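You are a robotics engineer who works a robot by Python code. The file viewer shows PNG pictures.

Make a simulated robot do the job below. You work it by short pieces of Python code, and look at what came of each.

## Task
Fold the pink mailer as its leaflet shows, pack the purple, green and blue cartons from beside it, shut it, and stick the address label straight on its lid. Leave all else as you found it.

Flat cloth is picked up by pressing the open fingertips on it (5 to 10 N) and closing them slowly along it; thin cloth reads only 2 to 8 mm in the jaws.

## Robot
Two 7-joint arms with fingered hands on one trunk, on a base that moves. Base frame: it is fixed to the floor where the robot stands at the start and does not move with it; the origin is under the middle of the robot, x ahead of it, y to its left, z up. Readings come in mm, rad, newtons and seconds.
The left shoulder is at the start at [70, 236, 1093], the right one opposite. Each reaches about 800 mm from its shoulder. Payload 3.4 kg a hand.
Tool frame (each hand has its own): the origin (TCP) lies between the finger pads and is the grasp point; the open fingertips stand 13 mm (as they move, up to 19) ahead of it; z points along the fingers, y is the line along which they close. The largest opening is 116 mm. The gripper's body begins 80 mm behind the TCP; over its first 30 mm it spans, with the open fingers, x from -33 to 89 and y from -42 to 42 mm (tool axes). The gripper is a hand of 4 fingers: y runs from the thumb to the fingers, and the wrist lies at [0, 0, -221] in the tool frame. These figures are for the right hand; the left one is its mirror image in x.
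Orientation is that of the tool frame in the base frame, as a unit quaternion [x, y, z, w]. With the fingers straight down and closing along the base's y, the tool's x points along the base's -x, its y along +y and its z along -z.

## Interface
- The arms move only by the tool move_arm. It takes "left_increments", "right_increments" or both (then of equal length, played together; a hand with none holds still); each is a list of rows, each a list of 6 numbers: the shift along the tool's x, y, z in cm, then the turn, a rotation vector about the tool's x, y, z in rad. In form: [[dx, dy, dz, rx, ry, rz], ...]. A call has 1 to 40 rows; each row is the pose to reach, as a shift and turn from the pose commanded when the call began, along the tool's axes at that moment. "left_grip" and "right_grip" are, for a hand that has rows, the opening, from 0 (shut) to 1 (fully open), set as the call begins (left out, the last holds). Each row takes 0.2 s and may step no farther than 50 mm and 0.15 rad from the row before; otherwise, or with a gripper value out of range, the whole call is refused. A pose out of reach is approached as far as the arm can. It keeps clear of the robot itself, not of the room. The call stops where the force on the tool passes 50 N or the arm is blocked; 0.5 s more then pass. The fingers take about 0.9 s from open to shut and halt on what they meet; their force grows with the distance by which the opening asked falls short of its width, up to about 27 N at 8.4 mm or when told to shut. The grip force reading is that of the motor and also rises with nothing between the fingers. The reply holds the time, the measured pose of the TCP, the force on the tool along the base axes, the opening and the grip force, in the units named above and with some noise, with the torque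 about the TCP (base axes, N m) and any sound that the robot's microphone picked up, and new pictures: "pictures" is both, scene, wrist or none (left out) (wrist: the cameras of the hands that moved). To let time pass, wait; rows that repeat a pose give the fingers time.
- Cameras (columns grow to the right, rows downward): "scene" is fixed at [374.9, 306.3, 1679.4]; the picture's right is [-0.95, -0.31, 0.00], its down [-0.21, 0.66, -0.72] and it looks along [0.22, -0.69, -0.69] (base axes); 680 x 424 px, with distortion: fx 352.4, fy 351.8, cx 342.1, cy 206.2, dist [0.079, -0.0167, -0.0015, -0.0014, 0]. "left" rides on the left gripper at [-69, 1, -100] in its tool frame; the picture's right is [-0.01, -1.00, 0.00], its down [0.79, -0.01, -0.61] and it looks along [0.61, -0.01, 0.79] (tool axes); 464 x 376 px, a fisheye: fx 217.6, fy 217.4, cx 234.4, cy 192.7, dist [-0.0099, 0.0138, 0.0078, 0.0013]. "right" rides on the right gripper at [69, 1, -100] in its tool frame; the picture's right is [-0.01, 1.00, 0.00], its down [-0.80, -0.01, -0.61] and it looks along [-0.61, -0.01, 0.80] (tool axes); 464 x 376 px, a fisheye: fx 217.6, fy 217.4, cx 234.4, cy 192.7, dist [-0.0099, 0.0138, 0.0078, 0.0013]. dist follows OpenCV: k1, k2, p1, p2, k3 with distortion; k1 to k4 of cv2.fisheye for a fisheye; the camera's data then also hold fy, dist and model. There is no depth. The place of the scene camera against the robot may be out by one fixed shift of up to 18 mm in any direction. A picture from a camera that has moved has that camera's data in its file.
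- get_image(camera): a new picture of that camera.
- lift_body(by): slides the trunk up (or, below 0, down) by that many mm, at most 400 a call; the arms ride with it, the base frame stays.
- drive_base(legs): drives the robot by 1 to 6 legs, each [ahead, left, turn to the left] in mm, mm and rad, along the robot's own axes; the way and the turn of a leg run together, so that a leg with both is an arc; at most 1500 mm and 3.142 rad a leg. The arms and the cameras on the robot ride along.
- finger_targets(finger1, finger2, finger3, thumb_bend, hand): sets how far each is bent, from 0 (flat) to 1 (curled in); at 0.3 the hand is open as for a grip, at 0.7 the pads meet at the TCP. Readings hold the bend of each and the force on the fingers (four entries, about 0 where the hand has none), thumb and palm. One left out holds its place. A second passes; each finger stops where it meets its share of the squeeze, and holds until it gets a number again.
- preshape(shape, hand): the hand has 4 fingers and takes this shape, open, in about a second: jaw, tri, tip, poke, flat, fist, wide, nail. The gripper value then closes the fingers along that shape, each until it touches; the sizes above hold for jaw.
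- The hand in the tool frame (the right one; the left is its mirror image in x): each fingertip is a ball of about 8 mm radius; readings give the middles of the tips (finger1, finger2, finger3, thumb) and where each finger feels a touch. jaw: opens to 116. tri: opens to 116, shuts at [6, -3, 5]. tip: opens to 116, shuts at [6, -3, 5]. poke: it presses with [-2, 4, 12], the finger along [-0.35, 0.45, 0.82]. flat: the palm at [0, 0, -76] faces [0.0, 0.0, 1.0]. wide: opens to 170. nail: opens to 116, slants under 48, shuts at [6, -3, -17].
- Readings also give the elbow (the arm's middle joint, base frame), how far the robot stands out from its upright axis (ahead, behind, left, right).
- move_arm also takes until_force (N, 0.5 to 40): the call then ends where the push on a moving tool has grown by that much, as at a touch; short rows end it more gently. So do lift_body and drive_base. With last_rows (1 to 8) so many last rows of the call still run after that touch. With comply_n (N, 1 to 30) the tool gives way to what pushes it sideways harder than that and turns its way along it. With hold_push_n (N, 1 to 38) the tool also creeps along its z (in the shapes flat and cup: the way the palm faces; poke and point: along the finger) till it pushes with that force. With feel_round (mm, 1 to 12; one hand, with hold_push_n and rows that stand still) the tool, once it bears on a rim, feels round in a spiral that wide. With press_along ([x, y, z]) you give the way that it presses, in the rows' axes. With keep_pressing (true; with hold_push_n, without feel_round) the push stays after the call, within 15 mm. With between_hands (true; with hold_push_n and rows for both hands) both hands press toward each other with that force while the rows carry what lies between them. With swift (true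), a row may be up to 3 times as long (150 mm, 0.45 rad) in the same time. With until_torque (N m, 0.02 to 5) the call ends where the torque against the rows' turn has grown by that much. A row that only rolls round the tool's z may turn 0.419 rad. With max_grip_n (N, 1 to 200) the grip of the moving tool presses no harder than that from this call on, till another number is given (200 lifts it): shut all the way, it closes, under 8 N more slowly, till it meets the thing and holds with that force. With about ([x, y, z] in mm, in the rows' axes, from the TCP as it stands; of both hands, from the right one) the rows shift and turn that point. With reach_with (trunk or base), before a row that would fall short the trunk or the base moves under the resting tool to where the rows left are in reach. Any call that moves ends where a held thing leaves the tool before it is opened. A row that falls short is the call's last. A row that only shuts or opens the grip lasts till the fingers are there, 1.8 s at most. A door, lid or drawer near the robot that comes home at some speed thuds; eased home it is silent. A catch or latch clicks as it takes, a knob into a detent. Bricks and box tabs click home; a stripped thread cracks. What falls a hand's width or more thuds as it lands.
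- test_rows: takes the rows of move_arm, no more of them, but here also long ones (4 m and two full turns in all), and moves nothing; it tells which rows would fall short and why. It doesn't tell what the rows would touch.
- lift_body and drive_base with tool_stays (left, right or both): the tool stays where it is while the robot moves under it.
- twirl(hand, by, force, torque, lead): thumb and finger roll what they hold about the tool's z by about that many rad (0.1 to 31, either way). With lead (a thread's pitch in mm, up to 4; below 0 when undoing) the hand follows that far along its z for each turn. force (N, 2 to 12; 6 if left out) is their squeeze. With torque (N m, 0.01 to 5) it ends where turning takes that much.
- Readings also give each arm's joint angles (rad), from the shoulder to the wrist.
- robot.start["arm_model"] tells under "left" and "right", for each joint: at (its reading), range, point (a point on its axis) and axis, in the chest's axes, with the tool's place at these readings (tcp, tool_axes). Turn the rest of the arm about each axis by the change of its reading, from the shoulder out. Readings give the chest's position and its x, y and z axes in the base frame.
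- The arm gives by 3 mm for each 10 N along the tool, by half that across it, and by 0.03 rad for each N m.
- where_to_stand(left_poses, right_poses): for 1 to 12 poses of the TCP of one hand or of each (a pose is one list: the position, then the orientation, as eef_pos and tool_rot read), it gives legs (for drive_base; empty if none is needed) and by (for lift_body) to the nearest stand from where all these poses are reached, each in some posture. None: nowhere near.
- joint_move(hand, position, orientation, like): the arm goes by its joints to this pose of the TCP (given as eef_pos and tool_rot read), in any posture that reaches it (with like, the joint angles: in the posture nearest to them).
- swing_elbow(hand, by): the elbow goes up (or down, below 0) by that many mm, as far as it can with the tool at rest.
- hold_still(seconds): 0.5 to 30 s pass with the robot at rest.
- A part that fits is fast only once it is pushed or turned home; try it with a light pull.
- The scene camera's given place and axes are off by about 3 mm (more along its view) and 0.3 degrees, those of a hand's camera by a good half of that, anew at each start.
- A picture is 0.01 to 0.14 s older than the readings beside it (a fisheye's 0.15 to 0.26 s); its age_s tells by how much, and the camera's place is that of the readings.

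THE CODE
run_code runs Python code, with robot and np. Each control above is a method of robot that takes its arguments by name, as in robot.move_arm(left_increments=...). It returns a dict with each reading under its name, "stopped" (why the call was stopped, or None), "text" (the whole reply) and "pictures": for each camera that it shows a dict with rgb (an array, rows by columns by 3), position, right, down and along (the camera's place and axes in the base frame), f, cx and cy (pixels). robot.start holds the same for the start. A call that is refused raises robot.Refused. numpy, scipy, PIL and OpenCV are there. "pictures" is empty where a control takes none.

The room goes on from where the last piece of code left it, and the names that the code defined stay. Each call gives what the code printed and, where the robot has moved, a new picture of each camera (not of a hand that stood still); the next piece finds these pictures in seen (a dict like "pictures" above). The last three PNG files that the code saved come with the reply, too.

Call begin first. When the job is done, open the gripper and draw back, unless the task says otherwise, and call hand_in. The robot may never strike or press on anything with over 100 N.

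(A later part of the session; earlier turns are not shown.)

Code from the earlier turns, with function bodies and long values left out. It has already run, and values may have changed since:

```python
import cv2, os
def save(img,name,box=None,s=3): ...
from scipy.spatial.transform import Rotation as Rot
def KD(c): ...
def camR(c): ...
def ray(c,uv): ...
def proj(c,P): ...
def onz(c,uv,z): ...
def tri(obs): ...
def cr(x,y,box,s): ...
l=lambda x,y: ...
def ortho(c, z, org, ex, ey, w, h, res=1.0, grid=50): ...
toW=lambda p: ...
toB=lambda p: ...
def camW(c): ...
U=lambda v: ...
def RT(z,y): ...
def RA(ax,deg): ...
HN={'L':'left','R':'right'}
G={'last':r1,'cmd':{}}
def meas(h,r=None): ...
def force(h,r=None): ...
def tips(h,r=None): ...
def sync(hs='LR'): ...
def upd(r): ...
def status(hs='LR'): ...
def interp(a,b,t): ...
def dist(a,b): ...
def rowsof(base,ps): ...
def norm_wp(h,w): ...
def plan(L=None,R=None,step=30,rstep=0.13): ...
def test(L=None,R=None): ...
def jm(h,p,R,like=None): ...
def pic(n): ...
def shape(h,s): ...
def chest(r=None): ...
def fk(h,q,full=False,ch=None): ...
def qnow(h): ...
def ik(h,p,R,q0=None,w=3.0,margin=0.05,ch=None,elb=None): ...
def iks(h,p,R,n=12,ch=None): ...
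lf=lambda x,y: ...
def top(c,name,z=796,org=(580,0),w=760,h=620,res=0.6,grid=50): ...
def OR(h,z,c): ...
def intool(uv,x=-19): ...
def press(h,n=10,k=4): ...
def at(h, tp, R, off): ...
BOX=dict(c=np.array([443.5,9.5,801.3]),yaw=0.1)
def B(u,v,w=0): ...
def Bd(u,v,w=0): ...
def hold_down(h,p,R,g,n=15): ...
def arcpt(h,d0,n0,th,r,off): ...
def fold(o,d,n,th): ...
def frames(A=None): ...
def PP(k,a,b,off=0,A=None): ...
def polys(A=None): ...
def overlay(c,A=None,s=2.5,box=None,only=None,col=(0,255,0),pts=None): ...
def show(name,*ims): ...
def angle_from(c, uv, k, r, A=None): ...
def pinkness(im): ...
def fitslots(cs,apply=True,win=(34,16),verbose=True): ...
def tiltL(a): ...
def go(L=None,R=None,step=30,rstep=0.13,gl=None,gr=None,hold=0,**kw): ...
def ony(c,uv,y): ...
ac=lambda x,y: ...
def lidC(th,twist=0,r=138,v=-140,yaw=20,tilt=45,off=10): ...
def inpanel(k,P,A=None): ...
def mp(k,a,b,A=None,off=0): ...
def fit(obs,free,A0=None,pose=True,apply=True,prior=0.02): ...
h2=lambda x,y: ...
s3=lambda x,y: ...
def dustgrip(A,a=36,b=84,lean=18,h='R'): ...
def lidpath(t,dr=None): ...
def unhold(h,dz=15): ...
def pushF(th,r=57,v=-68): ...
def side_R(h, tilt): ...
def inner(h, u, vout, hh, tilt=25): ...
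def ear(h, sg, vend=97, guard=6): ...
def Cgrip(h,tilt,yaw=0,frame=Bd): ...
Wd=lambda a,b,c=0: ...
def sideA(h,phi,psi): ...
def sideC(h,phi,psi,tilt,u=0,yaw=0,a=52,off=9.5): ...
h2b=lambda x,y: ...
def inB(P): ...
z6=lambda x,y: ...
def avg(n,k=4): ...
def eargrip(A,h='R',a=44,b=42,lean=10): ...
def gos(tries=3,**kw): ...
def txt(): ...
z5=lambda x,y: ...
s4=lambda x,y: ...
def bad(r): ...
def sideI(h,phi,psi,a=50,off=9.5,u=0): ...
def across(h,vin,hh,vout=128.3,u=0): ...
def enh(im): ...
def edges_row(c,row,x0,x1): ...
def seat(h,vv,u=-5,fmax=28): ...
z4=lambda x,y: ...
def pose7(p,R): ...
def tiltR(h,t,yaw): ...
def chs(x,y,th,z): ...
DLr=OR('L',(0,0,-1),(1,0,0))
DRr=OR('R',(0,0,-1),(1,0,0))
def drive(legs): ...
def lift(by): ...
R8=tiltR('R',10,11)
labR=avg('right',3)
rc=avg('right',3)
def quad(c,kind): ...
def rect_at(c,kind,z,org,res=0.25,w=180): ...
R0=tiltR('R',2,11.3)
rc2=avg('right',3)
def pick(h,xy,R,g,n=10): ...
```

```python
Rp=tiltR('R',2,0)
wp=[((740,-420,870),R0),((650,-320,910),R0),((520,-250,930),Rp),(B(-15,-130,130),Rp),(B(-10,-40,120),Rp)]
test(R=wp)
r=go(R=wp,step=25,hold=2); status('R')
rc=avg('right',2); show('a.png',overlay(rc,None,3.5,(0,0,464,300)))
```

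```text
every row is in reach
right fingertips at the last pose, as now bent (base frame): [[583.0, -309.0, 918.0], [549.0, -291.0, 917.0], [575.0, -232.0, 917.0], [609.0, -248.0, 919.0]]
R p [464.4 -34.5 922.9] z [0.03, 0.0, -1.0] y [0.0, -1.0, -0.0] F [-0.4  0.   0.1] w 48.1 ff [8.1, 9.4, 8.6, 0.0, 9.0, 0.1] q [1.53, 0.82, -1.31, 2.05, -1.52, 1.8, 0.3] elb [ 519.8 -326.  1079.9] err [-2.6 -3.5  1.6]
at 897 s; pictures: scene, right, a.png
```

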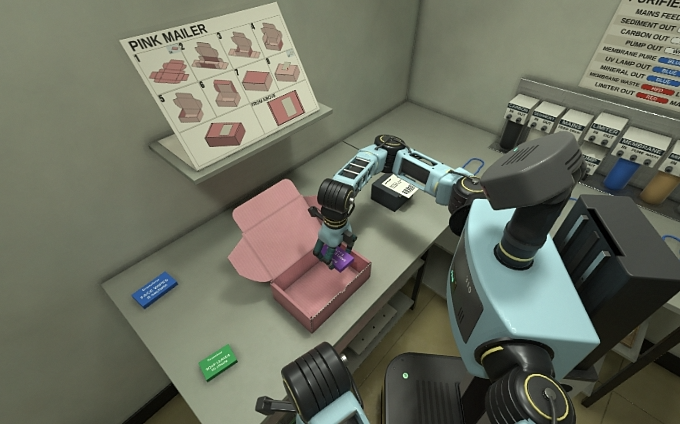

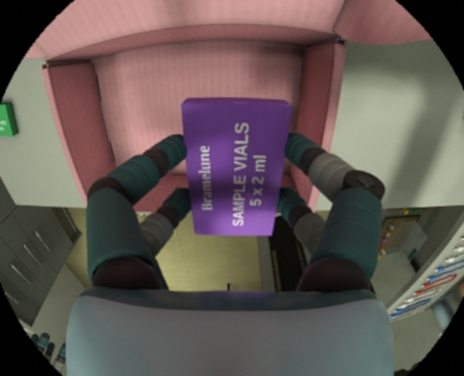

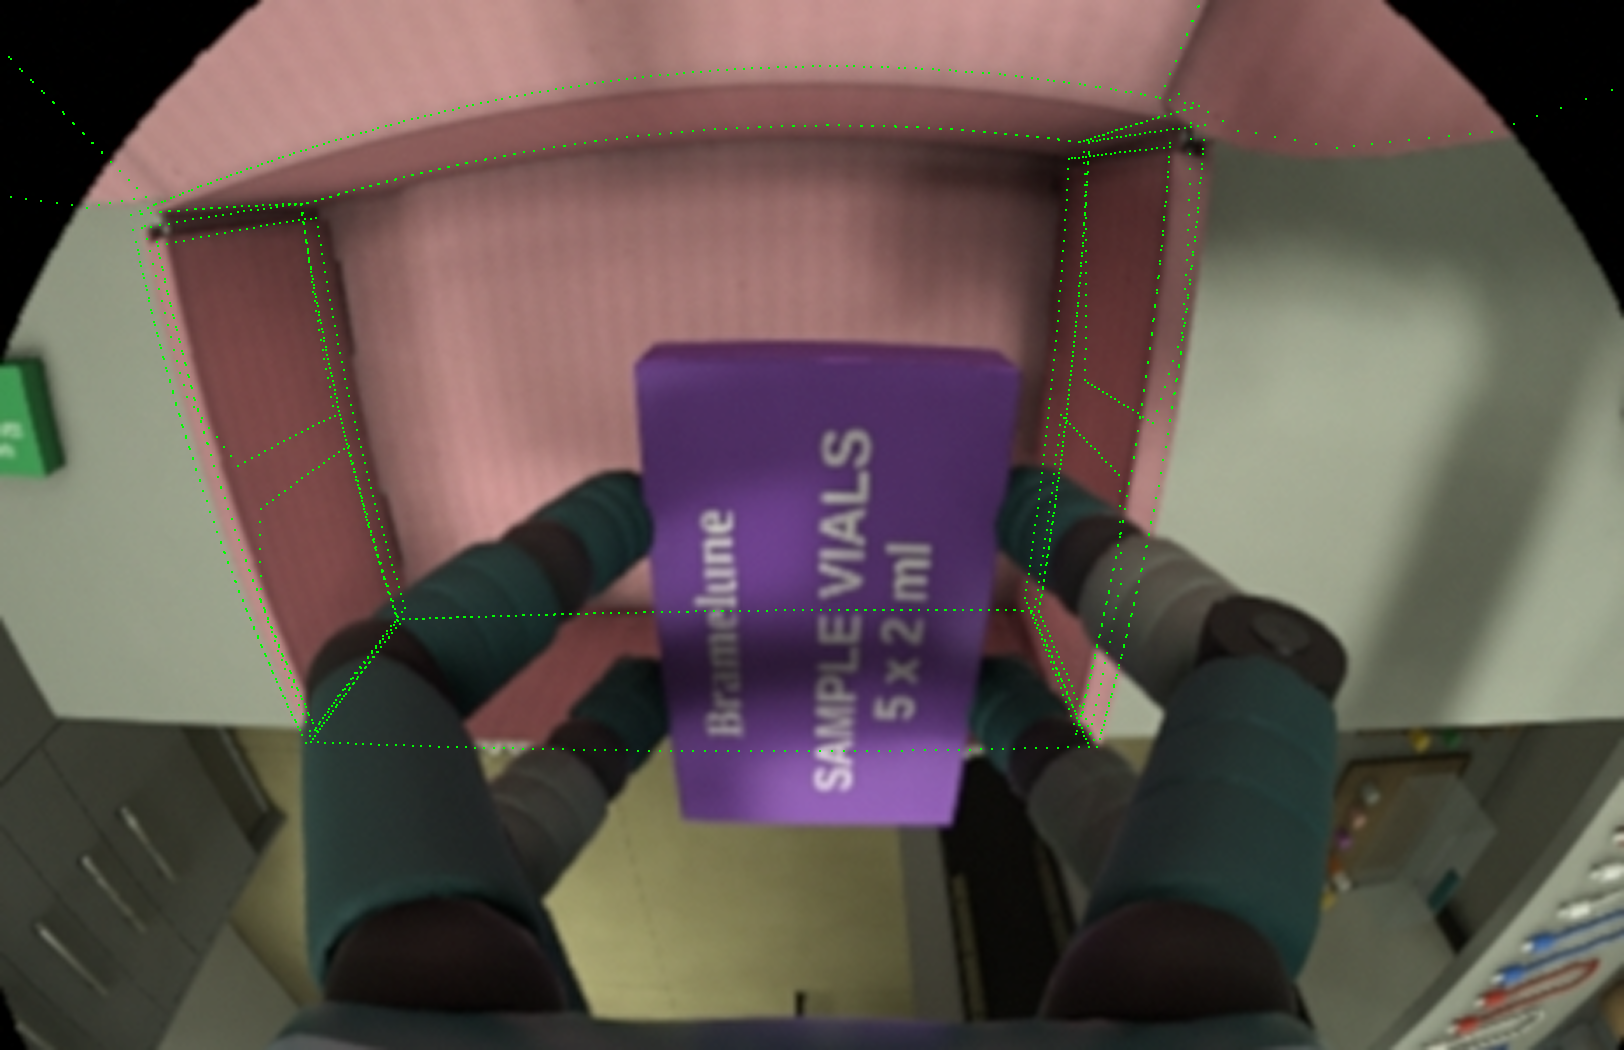

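```python
def place(h,u,v,R,g,z0=818):
    k={'L':'gl','R':'gr'}[h]
    go(**{h:(B(u,v,95),R)},step=12,hold=1)
    r=go(**{h:(B(u,v,z0-801.3+8),R)},step=6,until_force=3)
    if r['stopped']: print('early',inB(meas(h)[0]),force(h)); return False
    r=go(**{h:(B(u,v,z0-801.3-5),R)},step=1.5,until_force=2.5); print('down',inB(meas(h)[0]),force(h))
    gos(**{h:G['cmd'][h],k:g},hold=4); status(h)
    p=G['cmd'][h][0]
    gos(**{h:(p+np.array([0,0,85]),R)},step=12,hold=1); return True
place('R',6,-37,Rp,0.54)
rc=avg('right',2); show('a.png',top(rc,None,z=816,org=(477,9),w=280,h=220,res=0.25,grid=20)); print(rect_at(rc,'p',816,(483,-30)))
```

```text
STOP stopped in row 9 (right hand): the force on the tool changed by as much as was asked; the 
down [  4.6 -40.1  15.8] [ 0.  -0.5  1.8]
R p [481.9 -31.5 816.8] z [0.03, 0.0, -1.0] y [0.0, -1.0, -0.0] F [ 0.3  0.1 -1.2] w 63.2 ff [0.0, 0.0, 0.0, 0.1, 0.0, 0.0] q [1.34, 0.85, -1.44, 2.02, -1.76, 1.6, 0.23] elb [ 514.  -335.2 1035.1] err [ 0.3 -0.4 -0.3]
[481.9 -31.7  90.9  55.5  -1.5]
at 908 s; pictures: scene, right, a.png
```

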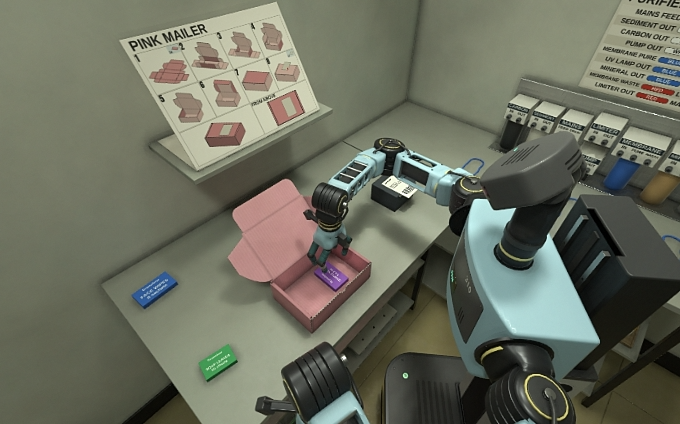

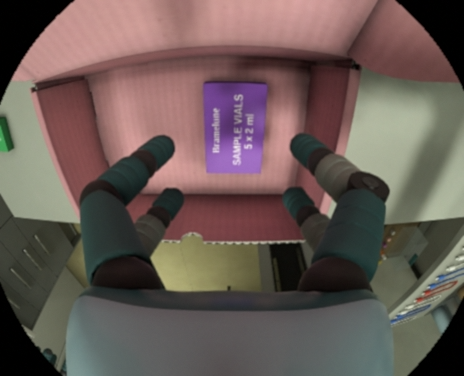

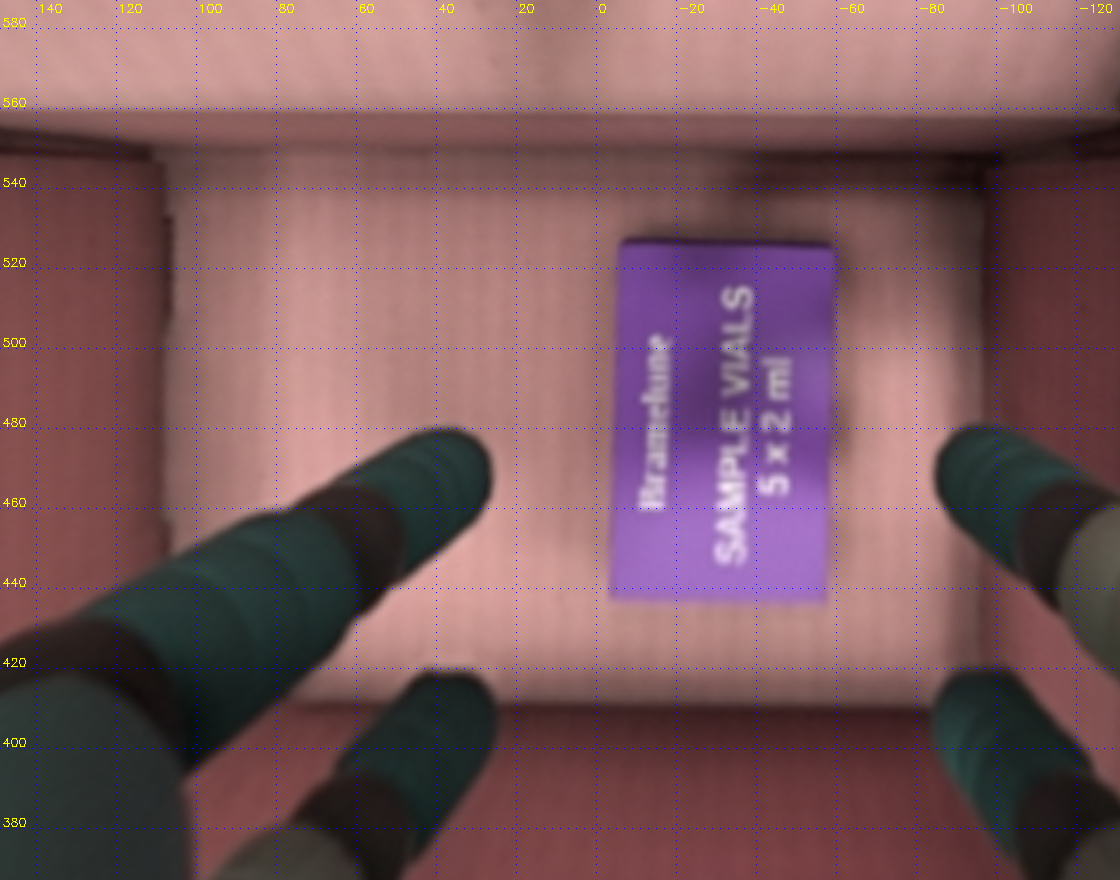

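```python
RsR=OR('R',(0,0,-1),Bd(0,-1))
test(R=[(B(2,0,115),tiltR('R',0,-45)),(B(2,24,110),RsR),(B(2,24,16),RsR)])
gos(R=[(B(0,-10,115),tiltR('R',0,-45)),(B(3,24,110),RsR)],gr=0.3,step=20,hold=1)
r=go(R=(B(3,24,22),RsR),step=10,until_force=3,hold=1); print(inB(meas('R')[0]))
r=go(R=(B(3,24,16.3),RsR),step=2,until_force=3,hold=1); print(inB(meas('R')[0]))
r=go(R=(B(3,-8,16.3),RsR),step=3,until_force=3,hold=1); print(inB(meas('R')[0]),force('R'))
gos(R=[(B(3,2,18),RsR),(B(0,2,110),RsR)],step=12,hold=1)
rc=avg('right',2); print(rect_at(rc,'p',816,(483,-50))); status('R')
```

```text
every row is in reach
right fingertips at the last pose, as now bent (base frame): [[575.0, -214.0, 813.0], [590.0, -179.0, 813.0], [663.0, -212.0, 813.0], [648.0, -246.0, 813.0]]
[ 3.3 24.9 23.3]
[ 2.8 23.3 18.6]
[ 3.2 -8.9 16.1] [ 0.2 -0.5  0. ]
[483.  -54.6  90.6  55.5   0.2]
R p [476.   12.1 910.4] z [-0.0, -0.0, -1.0] y [-1.0, -0.0, 0.0] F [ 0.4 -0.8 -0.2] w 33.9 ff [0.0, 0.0, 0.1, 0.2, 0.0, 0.0] q [1.49, 0.67, -1.32, 1.85, -1.57, 1.78, 1.82] elb [ 522.6 -284.9 1069.3] err [-1.   1.1 -0.9]
at 922 s; pictures: scene, right
```

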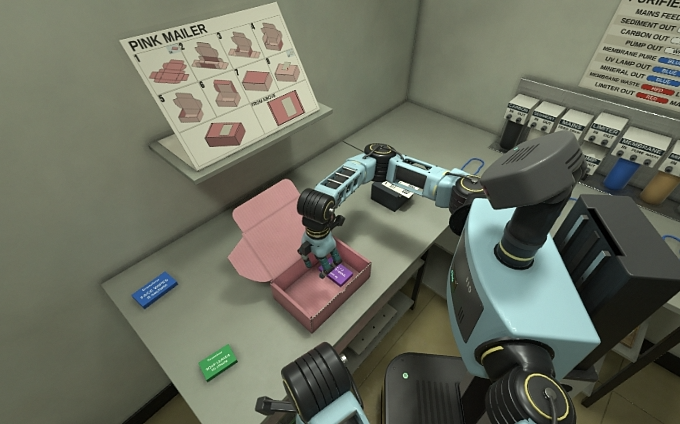

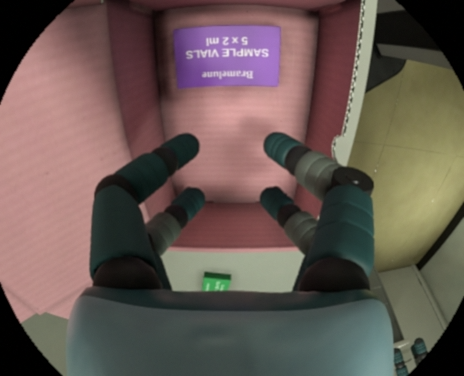

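```python
def rob(p):
    x,y,th=G['last']['robot x, y, heading']; w=toW((x,y,0)); Rz=Rot.from_euler('z',th+0.426).as_matrix()
    return w+Rz@np.array(p,float), Rz
p,Rz=rob((340,-290,1040))
gos(R=[(B(0,0,170),RsR),(p,Rz@DRr)],gr=0.3,step=30)
th=0.647
drive([[140*np.sin(th),140*np.cos(th),0],[0,0,-th],[0,150,0],[0,0,-0.65]]); status()
```

```text
base in W [ 50.4 129.3] -0.651 None
L p [ 523.9  122.9 1000.4] z [-0.0, 0.0, -1.0] y [0.6, 0.8, -0.0] F [-0.5  0.3  1. ] w 115.2 ff [0.0, 0.0, 0.0, 0.0, 0.0, 0.0] q [1.76, 1.22, -1.3, 2.06, -1.28, 1.94, -0.67] elb [ 490.3  403.6 1106.3] err [0. 0. 0.]
R p [ 141.5 -305.4 1040.3] z [-0.0, -0.0, -1.0] y [-0.6, -0.8, 0.0] F [-0.1 -0.4  1.1] w 33.9 ff [0.0, 0.0, 0.0, 0.0, 0.0, 0.0] q [1.98, 1.31, -1.35, 2.14, -1.12, 2.01, -0.63] elb [-126.7 -359.8 1120.3] err [0. 0. 0.]
at 933 s; pictures: scene, right, left
```

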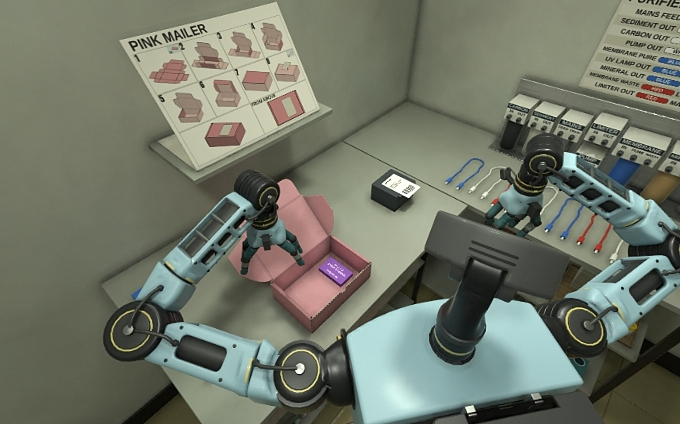

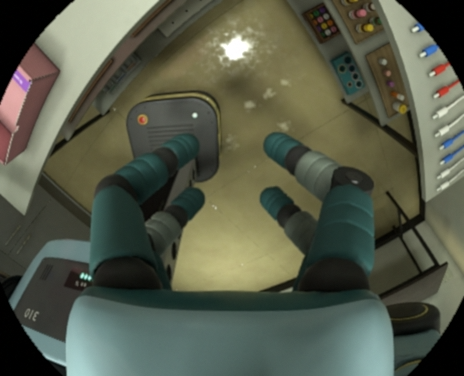

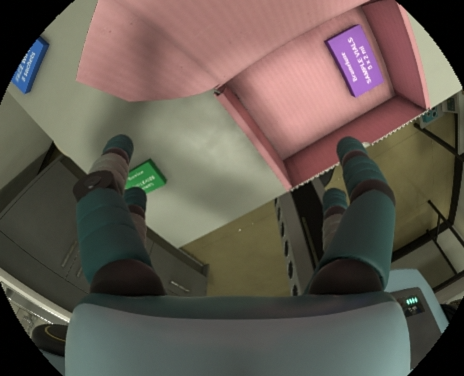

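```python
Rg=tiltR('L',0,80)
wp=[((500,220,990),tiltR('L',0,10)),((512,300,910),Rg)]
test(L=wp+[((516,327,815),Rg)])
gos(L=wp,gl=0.7,step=25,hold=2); l1=avg('left',2)
gos(L=((516,322,850),Rg),step=15,hold=2); l2=avg('left',2); status('L')
for z in (810,814,818,822,826): print(z,rect_at(l1,'g',z,(516,327)),rect_at(l2,'g',z,(516,327)))
```

```text
every row is in reach
left fingertips at the last pose, as now bent (base frame): [[730.0, 92.0, 810.0], [709.0, 60.0, 810.0], [818.0, -14.0, 810.0], [839.0, 17.0, 811.0]]
L p [516.  321.3 849.9] z [0.0, 0.0, -1.0] y [-0.98, 0.18, -0.0] F [ 0.4 -0.  -1.7] w 81.5 ff [0.0, 0.0, 0.0, 0.0, 0.0, 0.0] q [1.54, 2.11, -1.55, 2.37, -1.57, 1.55, 0.74] elb [ 304.1  543.5 1078. ] err [-0.  -0.7 -0.1]
810 [512.3 330.5  76.8  51.4  79.5] [513.5 330.6  76.7  51.6  79.3]
814 [512.4 331.2  75.3  50.4  79.3] [513.9 332.2  74.5  50.2  79.3]
818 [512.6 331.9  73.7  49.4  79.3] [514.3 333.9  72.3  48.8  79.3]
822 [512.8 332.6  72.2  48.4  79.3] [514.6 335.6  70.2  47.3  79.3]
826 [513.  333.3  70.6  47.3  79.4] [515.  337.2  68.   45.9  79.3]
at 938 s; pictures: scene, left
```

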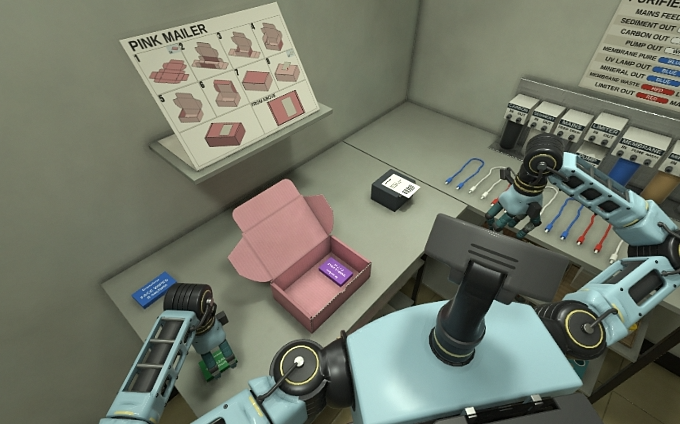

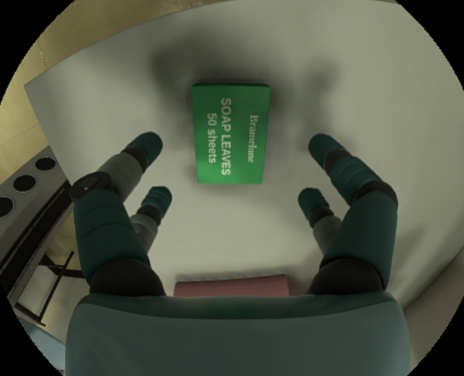

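```python
Rg=tiltR('L',0,79.3)
pick('L',(513,331),Rg,0.6)
Rl=tiltR('L',0,0)
wp=[((505,300,920),Rg),((470,200,935),tiltR('L',0,30)),(B(-10,40,120),Rl)]
r=go(L=wp,step=25,hold=2); status('L')
lc=avg('left',2); show('a.png',overlay(lc,None,3.5,(0,0,464,300)))
```

```text
STOP stopped in row 7 (left hand): the force on the tool changed by as much as was asked; the c
touch z 813.0 [0.9 0.2 2.3]
L p [514.5 331.2 815.4] z [0.0, 0.0, -1.0] y [-0.98, 0.19, -0.0] F [-0.7  0.3  0. ] w 43.6 ff [9.1, 8.5, 8.6, 0.0, 9.1, 0.1] q [1.48, 2.13, -1.65, 2.36, -1.65, 1.43, 0.7] elb [ 300.7  544.9 1082.6] err [ 1.5 -0.2  0.6]
L p [512.9 331.2 838.2] z [0.0, 0.0, -1.0] y [-0.98, 0.19, -0.0] F [-0.4  0.1 -1. ] w 43.6 ff [9.1, 8.6, 8.5, 0.1, 9.2, 0.0] q [1.49, 2.14, -1.57, 2.37, -1.59, 1.5, 0.68] elb [ 298.2  546.  1082.9] err [-0.1 -0.1  0.2]
[-0.14, 0.36, -0.29]
L p [465.9  46.2 920.4] z [-0.0, -0.0, -1.0] y [0.0, 1.0, -0.0] F [-0.6  0.9  0.1] w 43.8 ff [9.0, 8.6, 8.3, 0.1, 9.2, 0.1] q [1.55, 1.0, -1.32, 2.17, -1.45, 1.77, 0.26] elb [ 512.7  342.4 1080.2] err [-1.1 -2.8 -0.9]
at 952 s; pictures: scene, left, a.png
```

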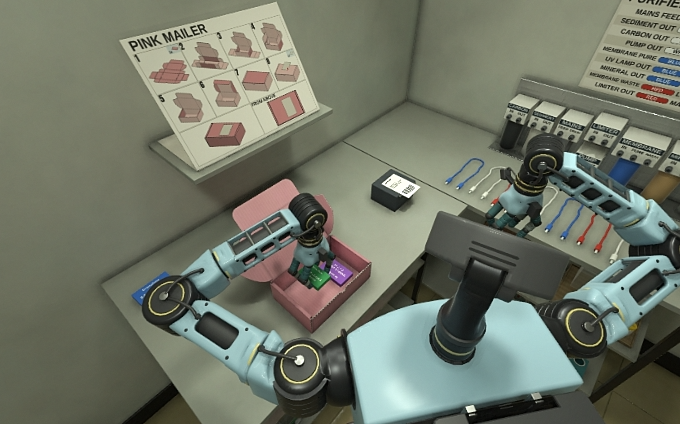

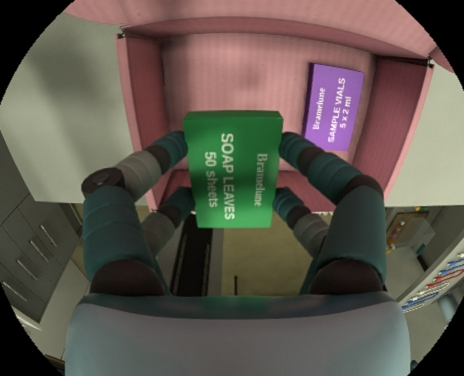

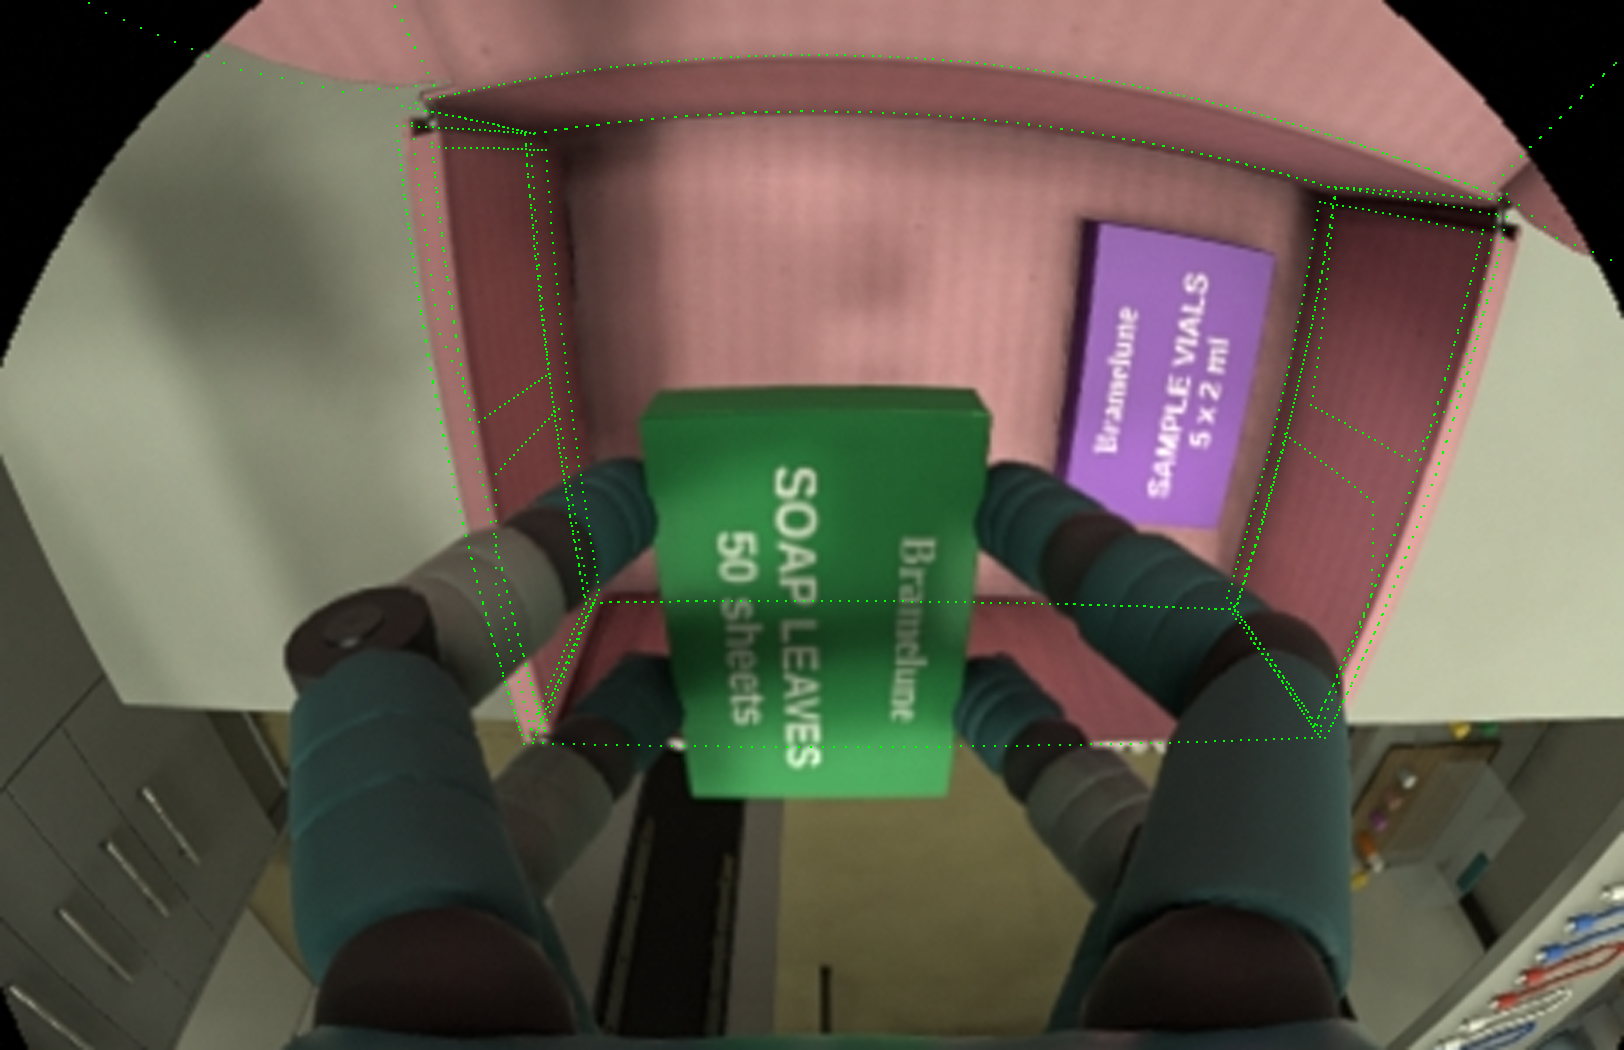

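```python
BOX['c'][:2]=(477,7)
ok=place('L',6,38,Rl,0.5)
lc=avg('left',2); g_=rect_at(lc,'g',816,(483,45)); print(g_)
RsL=OR('L',(0,0,-1),Bd(0,1))
if ok:
    gos(L=[(B(0,10,115),tiltR('L',0,45)),(B(3,-17,110),RsL)],gl=0.3,step=20,hold=1)
    r=go(L=(B(4,-20,40),RsL),step=10,until_force=3,hold=1); print(inB(meas('L')[0]))
    lc=pic('left'); print(rect_at(lc,'g',816,(483,45)))
```

```text
STOP stopped in row 9 (left hand): the force on the tool changed by as much as was asked; the c
down [ 5.4 38.5 14.9] [1.4 0.6 1.5]
L p [482.2  45.4 816.3] z [0.0, -0.0, -1.0] y [0.0, 1.0, -0.0] F [-1.2 -0.2 -0.1] w 58.0 ff [0.1, 0.0, 0.1, 0.0, 0.0, 0.1] q [1.39, 1.02, -1.48, 2.14, -1.69, 1.56, 0.19] elb [ 509.7  348.9 1047. ] err [-0.2 -0.1  0.1]
[479.9  44.2  76.1  50.    0.5]
[  3.3 -21.6  39.7]
[478.6  47.3  75.1  49.8   0.6]
at 969 s; pictures: scene, left
```

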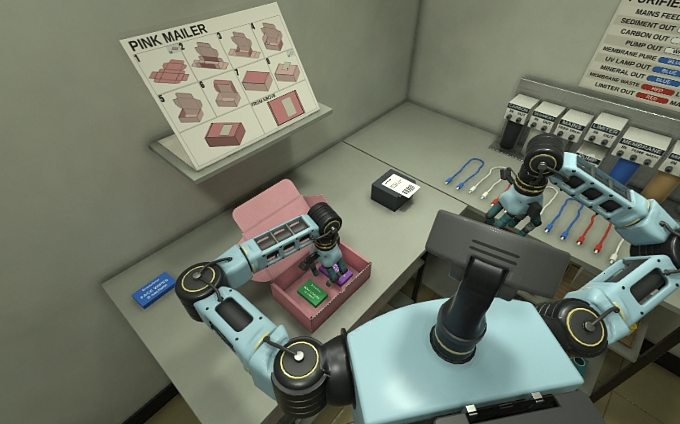

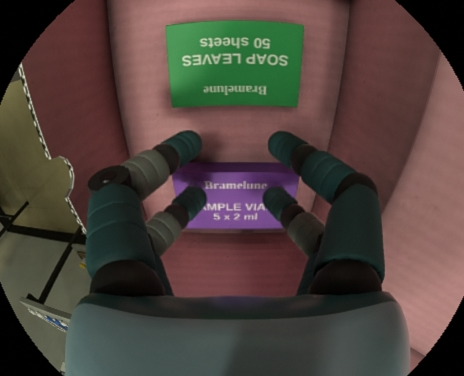

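```python
gos(L=(B(1,38,42),RsL),step=12,hold=1)
r=go(L=(B(1,38,42),RsL),gl=0.74,hold=3); status('L')
r=go(L=(B(1.5,38,17),RsL),step=3,until_force=2.5,hold=1); print(inB(meas('L')[0]),force('L'))
if not r['stopped']:
    gos(L=G['cmd']['L'],gl=0,hold=5,max_grip_n=8); status('L')
    go(L=[(B(1.5,40,19),RsL),(B(1.5,62,19),RsL)],step=4,until_force=3)
    go(L=(B(1.5,62,13),RsL),step=1.5,until_force=2)
    gos(L=G['cmd']['L'],gl=0.72,hold=4); status('L')
    gos(L=(B(1,62,110),RsL),step=12)
    gos(L=(B(-3,-15,115),RsL),gl=0.9,step=20,hold=2)
lc=avg('left',2); print(rect_at(lc,'g',816,(483,65)),rect_at(lc,'p',816,(483,-55)))
show('a.png',top(lc,None,z=802.5,org=(477,9),w=280,h=220,res=0.25,grid=20))
```

```text
L p [477.9  42.8 844.6] z [-0.0, 0.0, -1.0] y [-1.0, 0.0, 0.0] F [-0.2 -0.4  0.3] w 86.6 ff [0.0, 0.1, 0.1, 0.0, 0.0, 0.0] q [1.44, 1.01, -1.47, 2.15, -1.63, 1.6, 1.78] elb [ 510.9  346.7 1060. ] err [-0.1 -2.2  1.3]
[ 0.4 36.8 17.9] [-0.3 -0.8  0.1]
L p [477.3  44.1 819.1] z [-0.0, 0.0, -1.0] y [-1.0, 0.0, 0.0] F [0.2 0.8 0.5] w 70.6 ff [6.5, 6.6, 6.8, 0.0, 6.4, 0.0] q [1.4, 1.01, -1.5, 2.14, -1.7, 1.56, 1.78] elb [ 509.9  348.3 1052.2] err [-1.2 -0.9  0.8]
   STOP stopped in row 4 (left hand): the force on the tool changed by as much as was asked; the c
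L p [476.6  67.4 818.6] z [-0.0, 0.0, -1.0] y [-1.0, 0.0, 0.0] F [ 0.   1.1 -0.4] w 85.3 ff [0.1, 0.0, 0.0, 0.0, 0.0, 0.1] q [1.38, 1.1, -1.49, 2.21, -1.7, 1.55, 1.75] elb [ 500.6  373.9 1050.6] err [ 0.   0.  -0.5]
[476.2  72.5  74.   50.    0. ] [479.4 -49.2  90.8  62.    0. ]
at 985 s; pictures: scene, left, a.png
```

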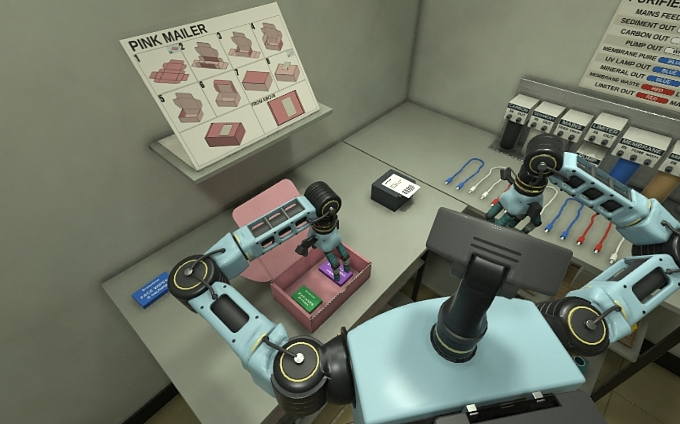

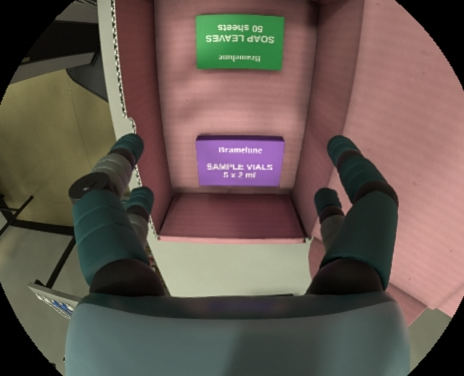

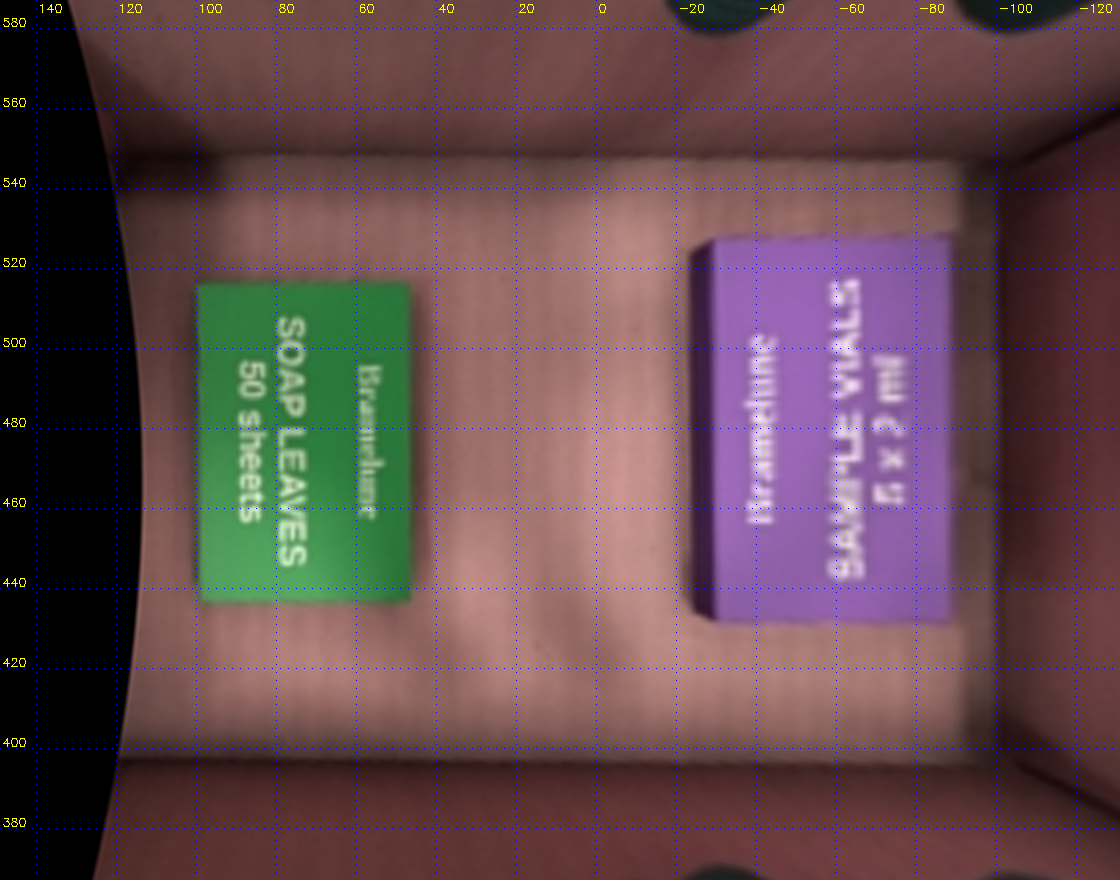

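```python
Rb=tiltR('L',2,4)
wp=[(B(-10,60,150),RsL),((480,250,960),tiltR('L',0,40)),((620,335,930),tiltR('L',8,4)),((775,334,890),tiltR('L',8,4))]
test(L=wp+[((815,334,850),Rb),((818,334,815),Rb)])
gos(L=wp,gl=1,step=25,hold=2); l1=avg('left',2)
gos(L=((810,334,850),Rb),step=15,hold=2); l2=avg('left',2); status('L')
for z in (810,814,818,822,826): print(z,rect_at(l1,'b',z,(820,334)),rect_at(l2,'b',z,(820,334)))
```

```text
every row is in reach
left fingertips at the last pose, as now bent (base frame): [[1092.0, -28.0, 810.0], [1056.0, -14.0, 809.0], [1015.0, -127.0, 809.0], [1050.0, -140.0, 810.0]]
L p [810.  334.7 850.1] z [0.03, 0.0, -1.0] y [-0.07, 1.0, -0.0] F [ 0.1  1.2 -0.8] w 115.9 ff [0.0, 0.0, 0.1, 0.0, 0.0, 0.0] q [1.42, 1.15, -1.34, 0.76, -1.69, 1.55, -1.24] elb [ 498.2  381.1 1073.4] err [0.  0.7 0.1]
810 [823.3 328.8 102.8  60.   93.8] [821.5 328.2 104.2  60.5  93.6]
814 [823.4 329.1 100.6  58.8  93.7] [823.  328.4 101.2  59.   93.7]
818 [823.6 329.3  98.4  57.5  93.7] [824.5 328.8  98.4  57.2  93.7]
822 [823.6 329.5  96.2  56.3  93.8] [826.  329.1  95.4  55.6  93.7]
826 [823.7 329.8  94.1  55.   93.8] [827.5 329.5  92.5  53.8  93.7]
at 993 s; pictures: scene, left
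```

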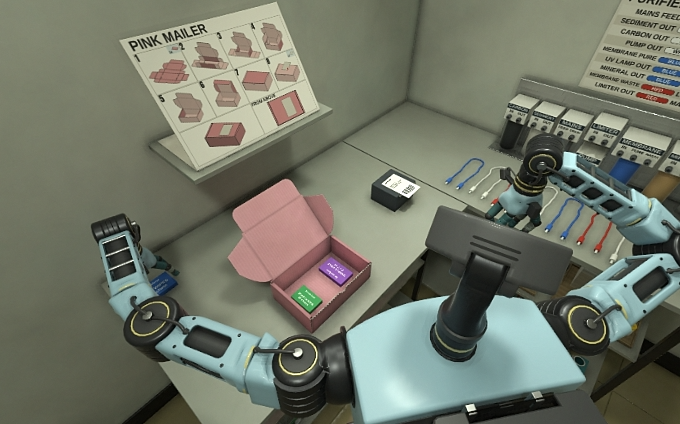

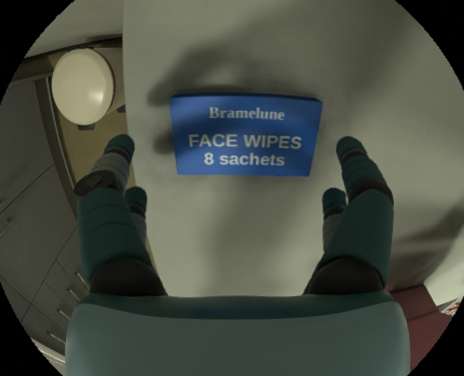

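```python
Rb=tiltR('L',2.5,3.7)
test(L=[((821,329,835),Rb),((821,329,813),Rb)])
pick('L',(821,329),Rb,1.0)
lc=pic('left')
```

```text
every row is in reach
left fingertips at the last pose, as now bent (base frame): [[1095.0, -28.0, 808.0], [1059.0, -15.0, 807.0], [1013.0, -138.0, 807.0], [1049.0, -152.0, 808.0]]
   STOP stopped in row 7 (left hand): the force on the tool changed by as much as was asked; the c
touch z 812.0 [0.1 0.  1.9]
L p [821.  327.3 814.4] z [0.04, 0.01, -1.0] y [-0.06, 1.0, 0.01] F [-0.8 -0.5  0.3] w 97.9 ff [7.9, 9.0, 8.6, 0.0, 8.4, 0.1] q [1.36, 1.05, -1.34, 0.6, -1.68, 1.47, -1.31] elb [ 505.6  358.1 1056.8] err [ 0.1 -1.2  0.6]
L p [820.1 327.9 836.6] z [0.04, 0.01, -1.0] y [-0.06, 1.0, 0.01] F [ 0.4  0.7 -0.4] w 97.9 ff [7.9, 9.1, 8.6, 0.0, 8.3, 0.0] q [1.41, 1.07, -1.34, 0.64, -1.7, 1.52, -1.3] elb [ 507.4  362.8 1064.9] err [-0.7 -0.6 -0.4]
[-0.22, 0.36, -0.24]
at 1002 s; pictures: scene, left
```

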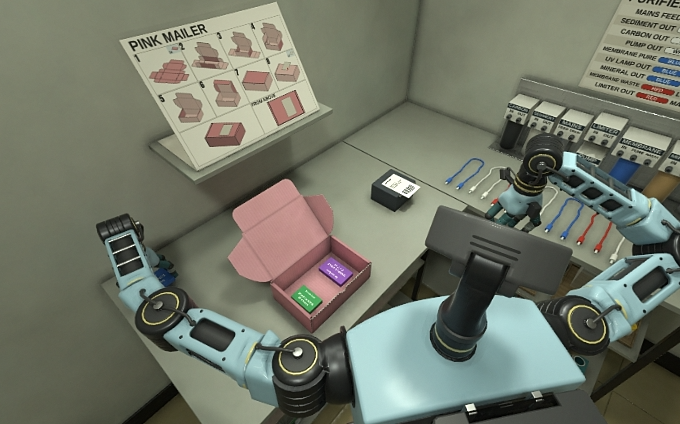

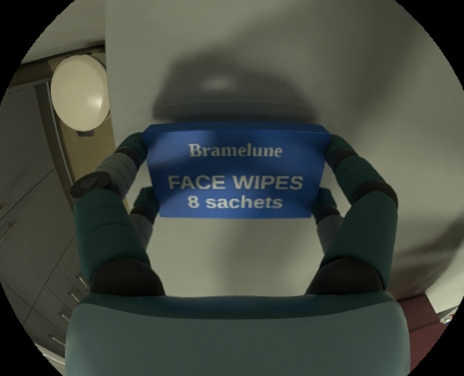

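```python
Rb2=tiltR('L',2.5,90)
wp=[((700,340,880),Rb),((560,320,920),tiltR('L',2.5,30)),((470,220,935),tiltR('L',2.5,70)),((470,100,925),Rb2),((473,10,905),Rb2)]
r=go(L=wp,step=25,hold=2); status('L')
lc=avg('left',2); 
p,R=meas('L'); zt=p[2]+1
print('blue',rect_at(lc,'b',zt,p[:2]),p)
show('a.png',top(lc,None,z=874,org=(475,10),w=280,h=220,res=0.3,grid=20),top(lc,None,z=816,org=(475,10),w=280,h=220,res=0.3,grid=20))
```

```text
L p [473.7   8.4 903.8] z [-0.0, 0.04, -1.0] y [-1.0, -0.01, 0.0] F [-0.5  0.2 -1. ] w 98.6 ff [7.7, 10.0, 8.4, 0.1, 9.3, 0.1] q [1.5, 0.83, -1.36, 2.01, -1.53, 1.78, 1.83] elb [ 521.3  299.  1076.9] err [ 0.7 -1.6 -1.2]
blue [474.9  13.8  98.5  61.    0.6] [473.7   8.4 903.8]
at 1009 s; pictures: scene, left, a.png
```

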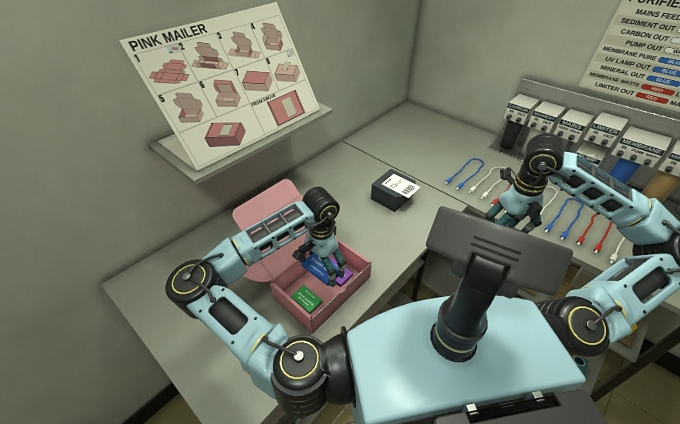

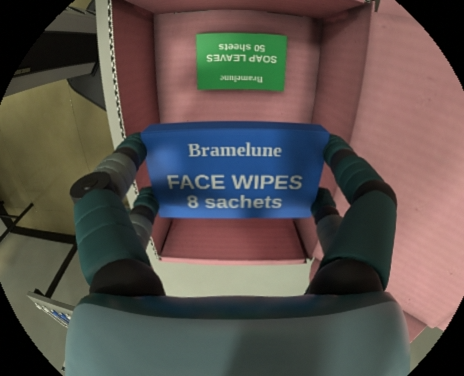

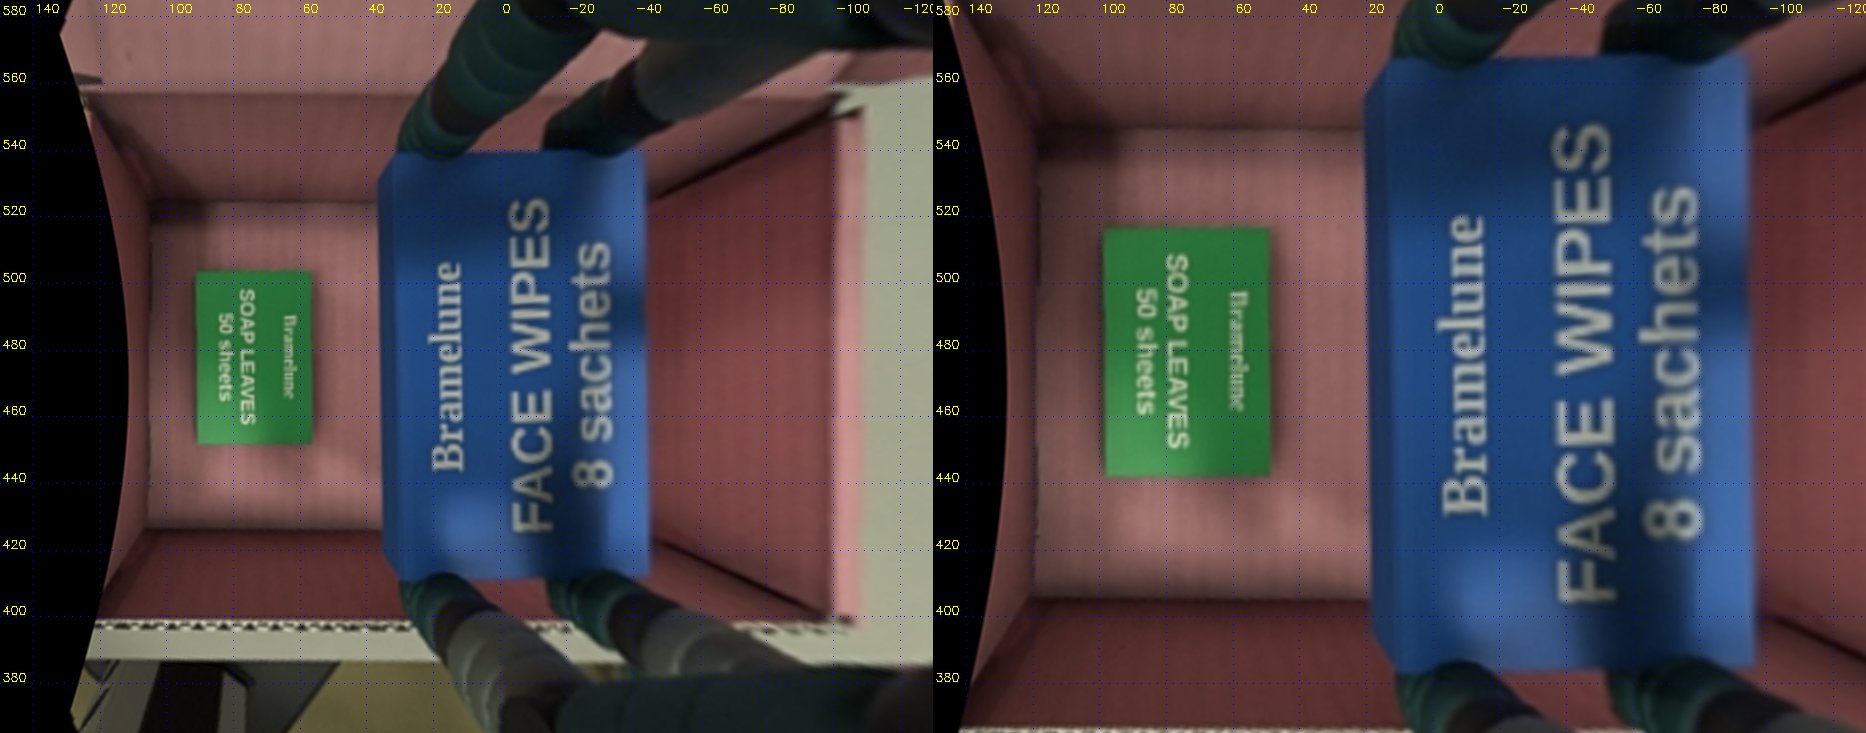

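```python
x_,y_=474.5,10
r=go(L=((x_,y_,845),Rb2),step=5,until_force=2.5,hold=1); status('L')
if not r['stopped']:
    e=meas('L')[0]-np.array([475,8.5,845]); x_-=e[0]*0.7; y_-=e[1]*0.7
    r=go(L=((x_,y_,836),Rb2),step=3,until_force=2.5,hold=1)
    r=go(L=((x_,y_,812),Rb2),step=2,until_force=2.5); status('L')
lc=pic('left')
```

```text
L p [476.9   8.4 845.7] z [-0.0, 0.05, -1.0] y [-1.0, -0.01, 0.0] F [1.3 0.7 0.6] w 98.6 ff [7.7, 10.0, 8.4, 0.0, 9.2, 0.0] q [1.4, 0.84, -1.43, 2.01, -1.66, 1.67, 1.82] elb [ 518.7  298.4 1050.3] err [ 2.4 -1.6  0.7]
   STOP stopped in row 12 (left hand): the force on the tool changed by as much as was asked; the 
L p [474.    7.8 816.9] z [-0.0, 0.04, -1.0] y [-1.0, -0.0, 0.0] F [-0.6  0.1  0.9] w 98.7 ff [7.4, 10.3, 8.7, 0.0, 9.4, 0.0] q [1.35, 0.84, -1.46, 2.01, -1.72, 1.62, 1.81] elb [ 516.7  302.1 1041.7] err [0. 0. 0.]
at 1016 s; pictures: scene, left
```

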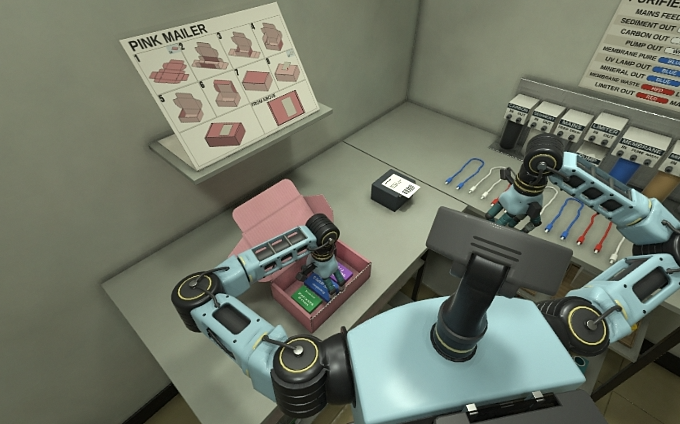

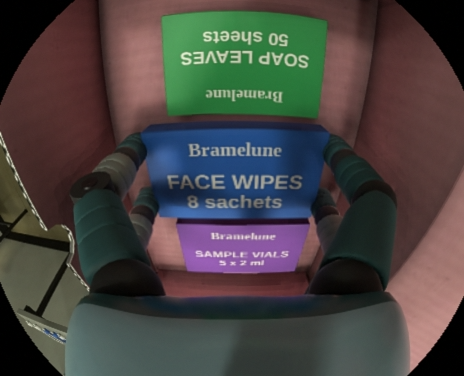

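```python
r=gos(L=G['cmd']['L'],gl=0.93,hold=4); status('L')
p,R=G['cmd']['L']
r=go(L=(p+np.array([0,0,25]),R),step=4,until_force=3,hold=1)
r=gos(L=(p+np.array([0,0,25]),R),gl=0.6,hold=2)
gos(L=(p+np.array([-3,0,110]),R),step=12,hold=1)
lc=avg('left',2); show('a.png',top(lc,None,z=816,org=(475,10),w=280,h=220,res=0.25,grid=20))
p,Rz=rob((340,290,1030))
gos(L=[((470,40,975),tiltR('L',0,50)),(p,Rz@DLr)],gl=0.5,step=30)
drive([[0,0,0.651],[-30,-125,0]]); lift(70); status()
```

```text
L p [474.6   8.2 816.1] z [-0.0, 0.05, -1.0] y [-1.0, -0.0, 0.0] F [-0.5 -0.2  0.4] w 106.3 ff [0.0, 0.0, 0.2, 0.0, 0.0, 0.1] q [1.35, 0.84, -1.46, 2.0, -1.72, 1.62, 1.81] elb [ 517.2  301.6 1040.9] err [ 0.6  0.4 -0.8]
base in W [18.   0.7] -0.007 None
chest [  20.7    4.1 1153.3] None
L p [ 362.7  294.2 1099.8] z [0.0, 0.0, -1.0] y [-0.0, 1.0, 0.0] F [0.3 0.9 0.3] w 58.0 ff [0.0, 0.0, 0.0, 0.0, 0.0, 0.1] q [1.73, 1.31, -1.14, 2.16, -1.19, 2.02, -0.62] elb [ 179.4  500.  1179.1] err [0. 0. 0.]
R p [ 357.9 -286.8 1110. ] z [0.0, 0.0, -1.0] y [0.0, -1.0, 0.0] F [-0.7 -0.4 -0.3] w 33.9 ff [0.0, 0.0, 0.0, 0.0, 0.0, 0.0] q [2.01, 1.32, -1.41, 2.15, -1.13, 1.99, -0.64] elb [ 171.3 -491.4 1197.1] err [0. 0. 0.]
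at 1033 s; pictures: scene, right, left, a.png
```

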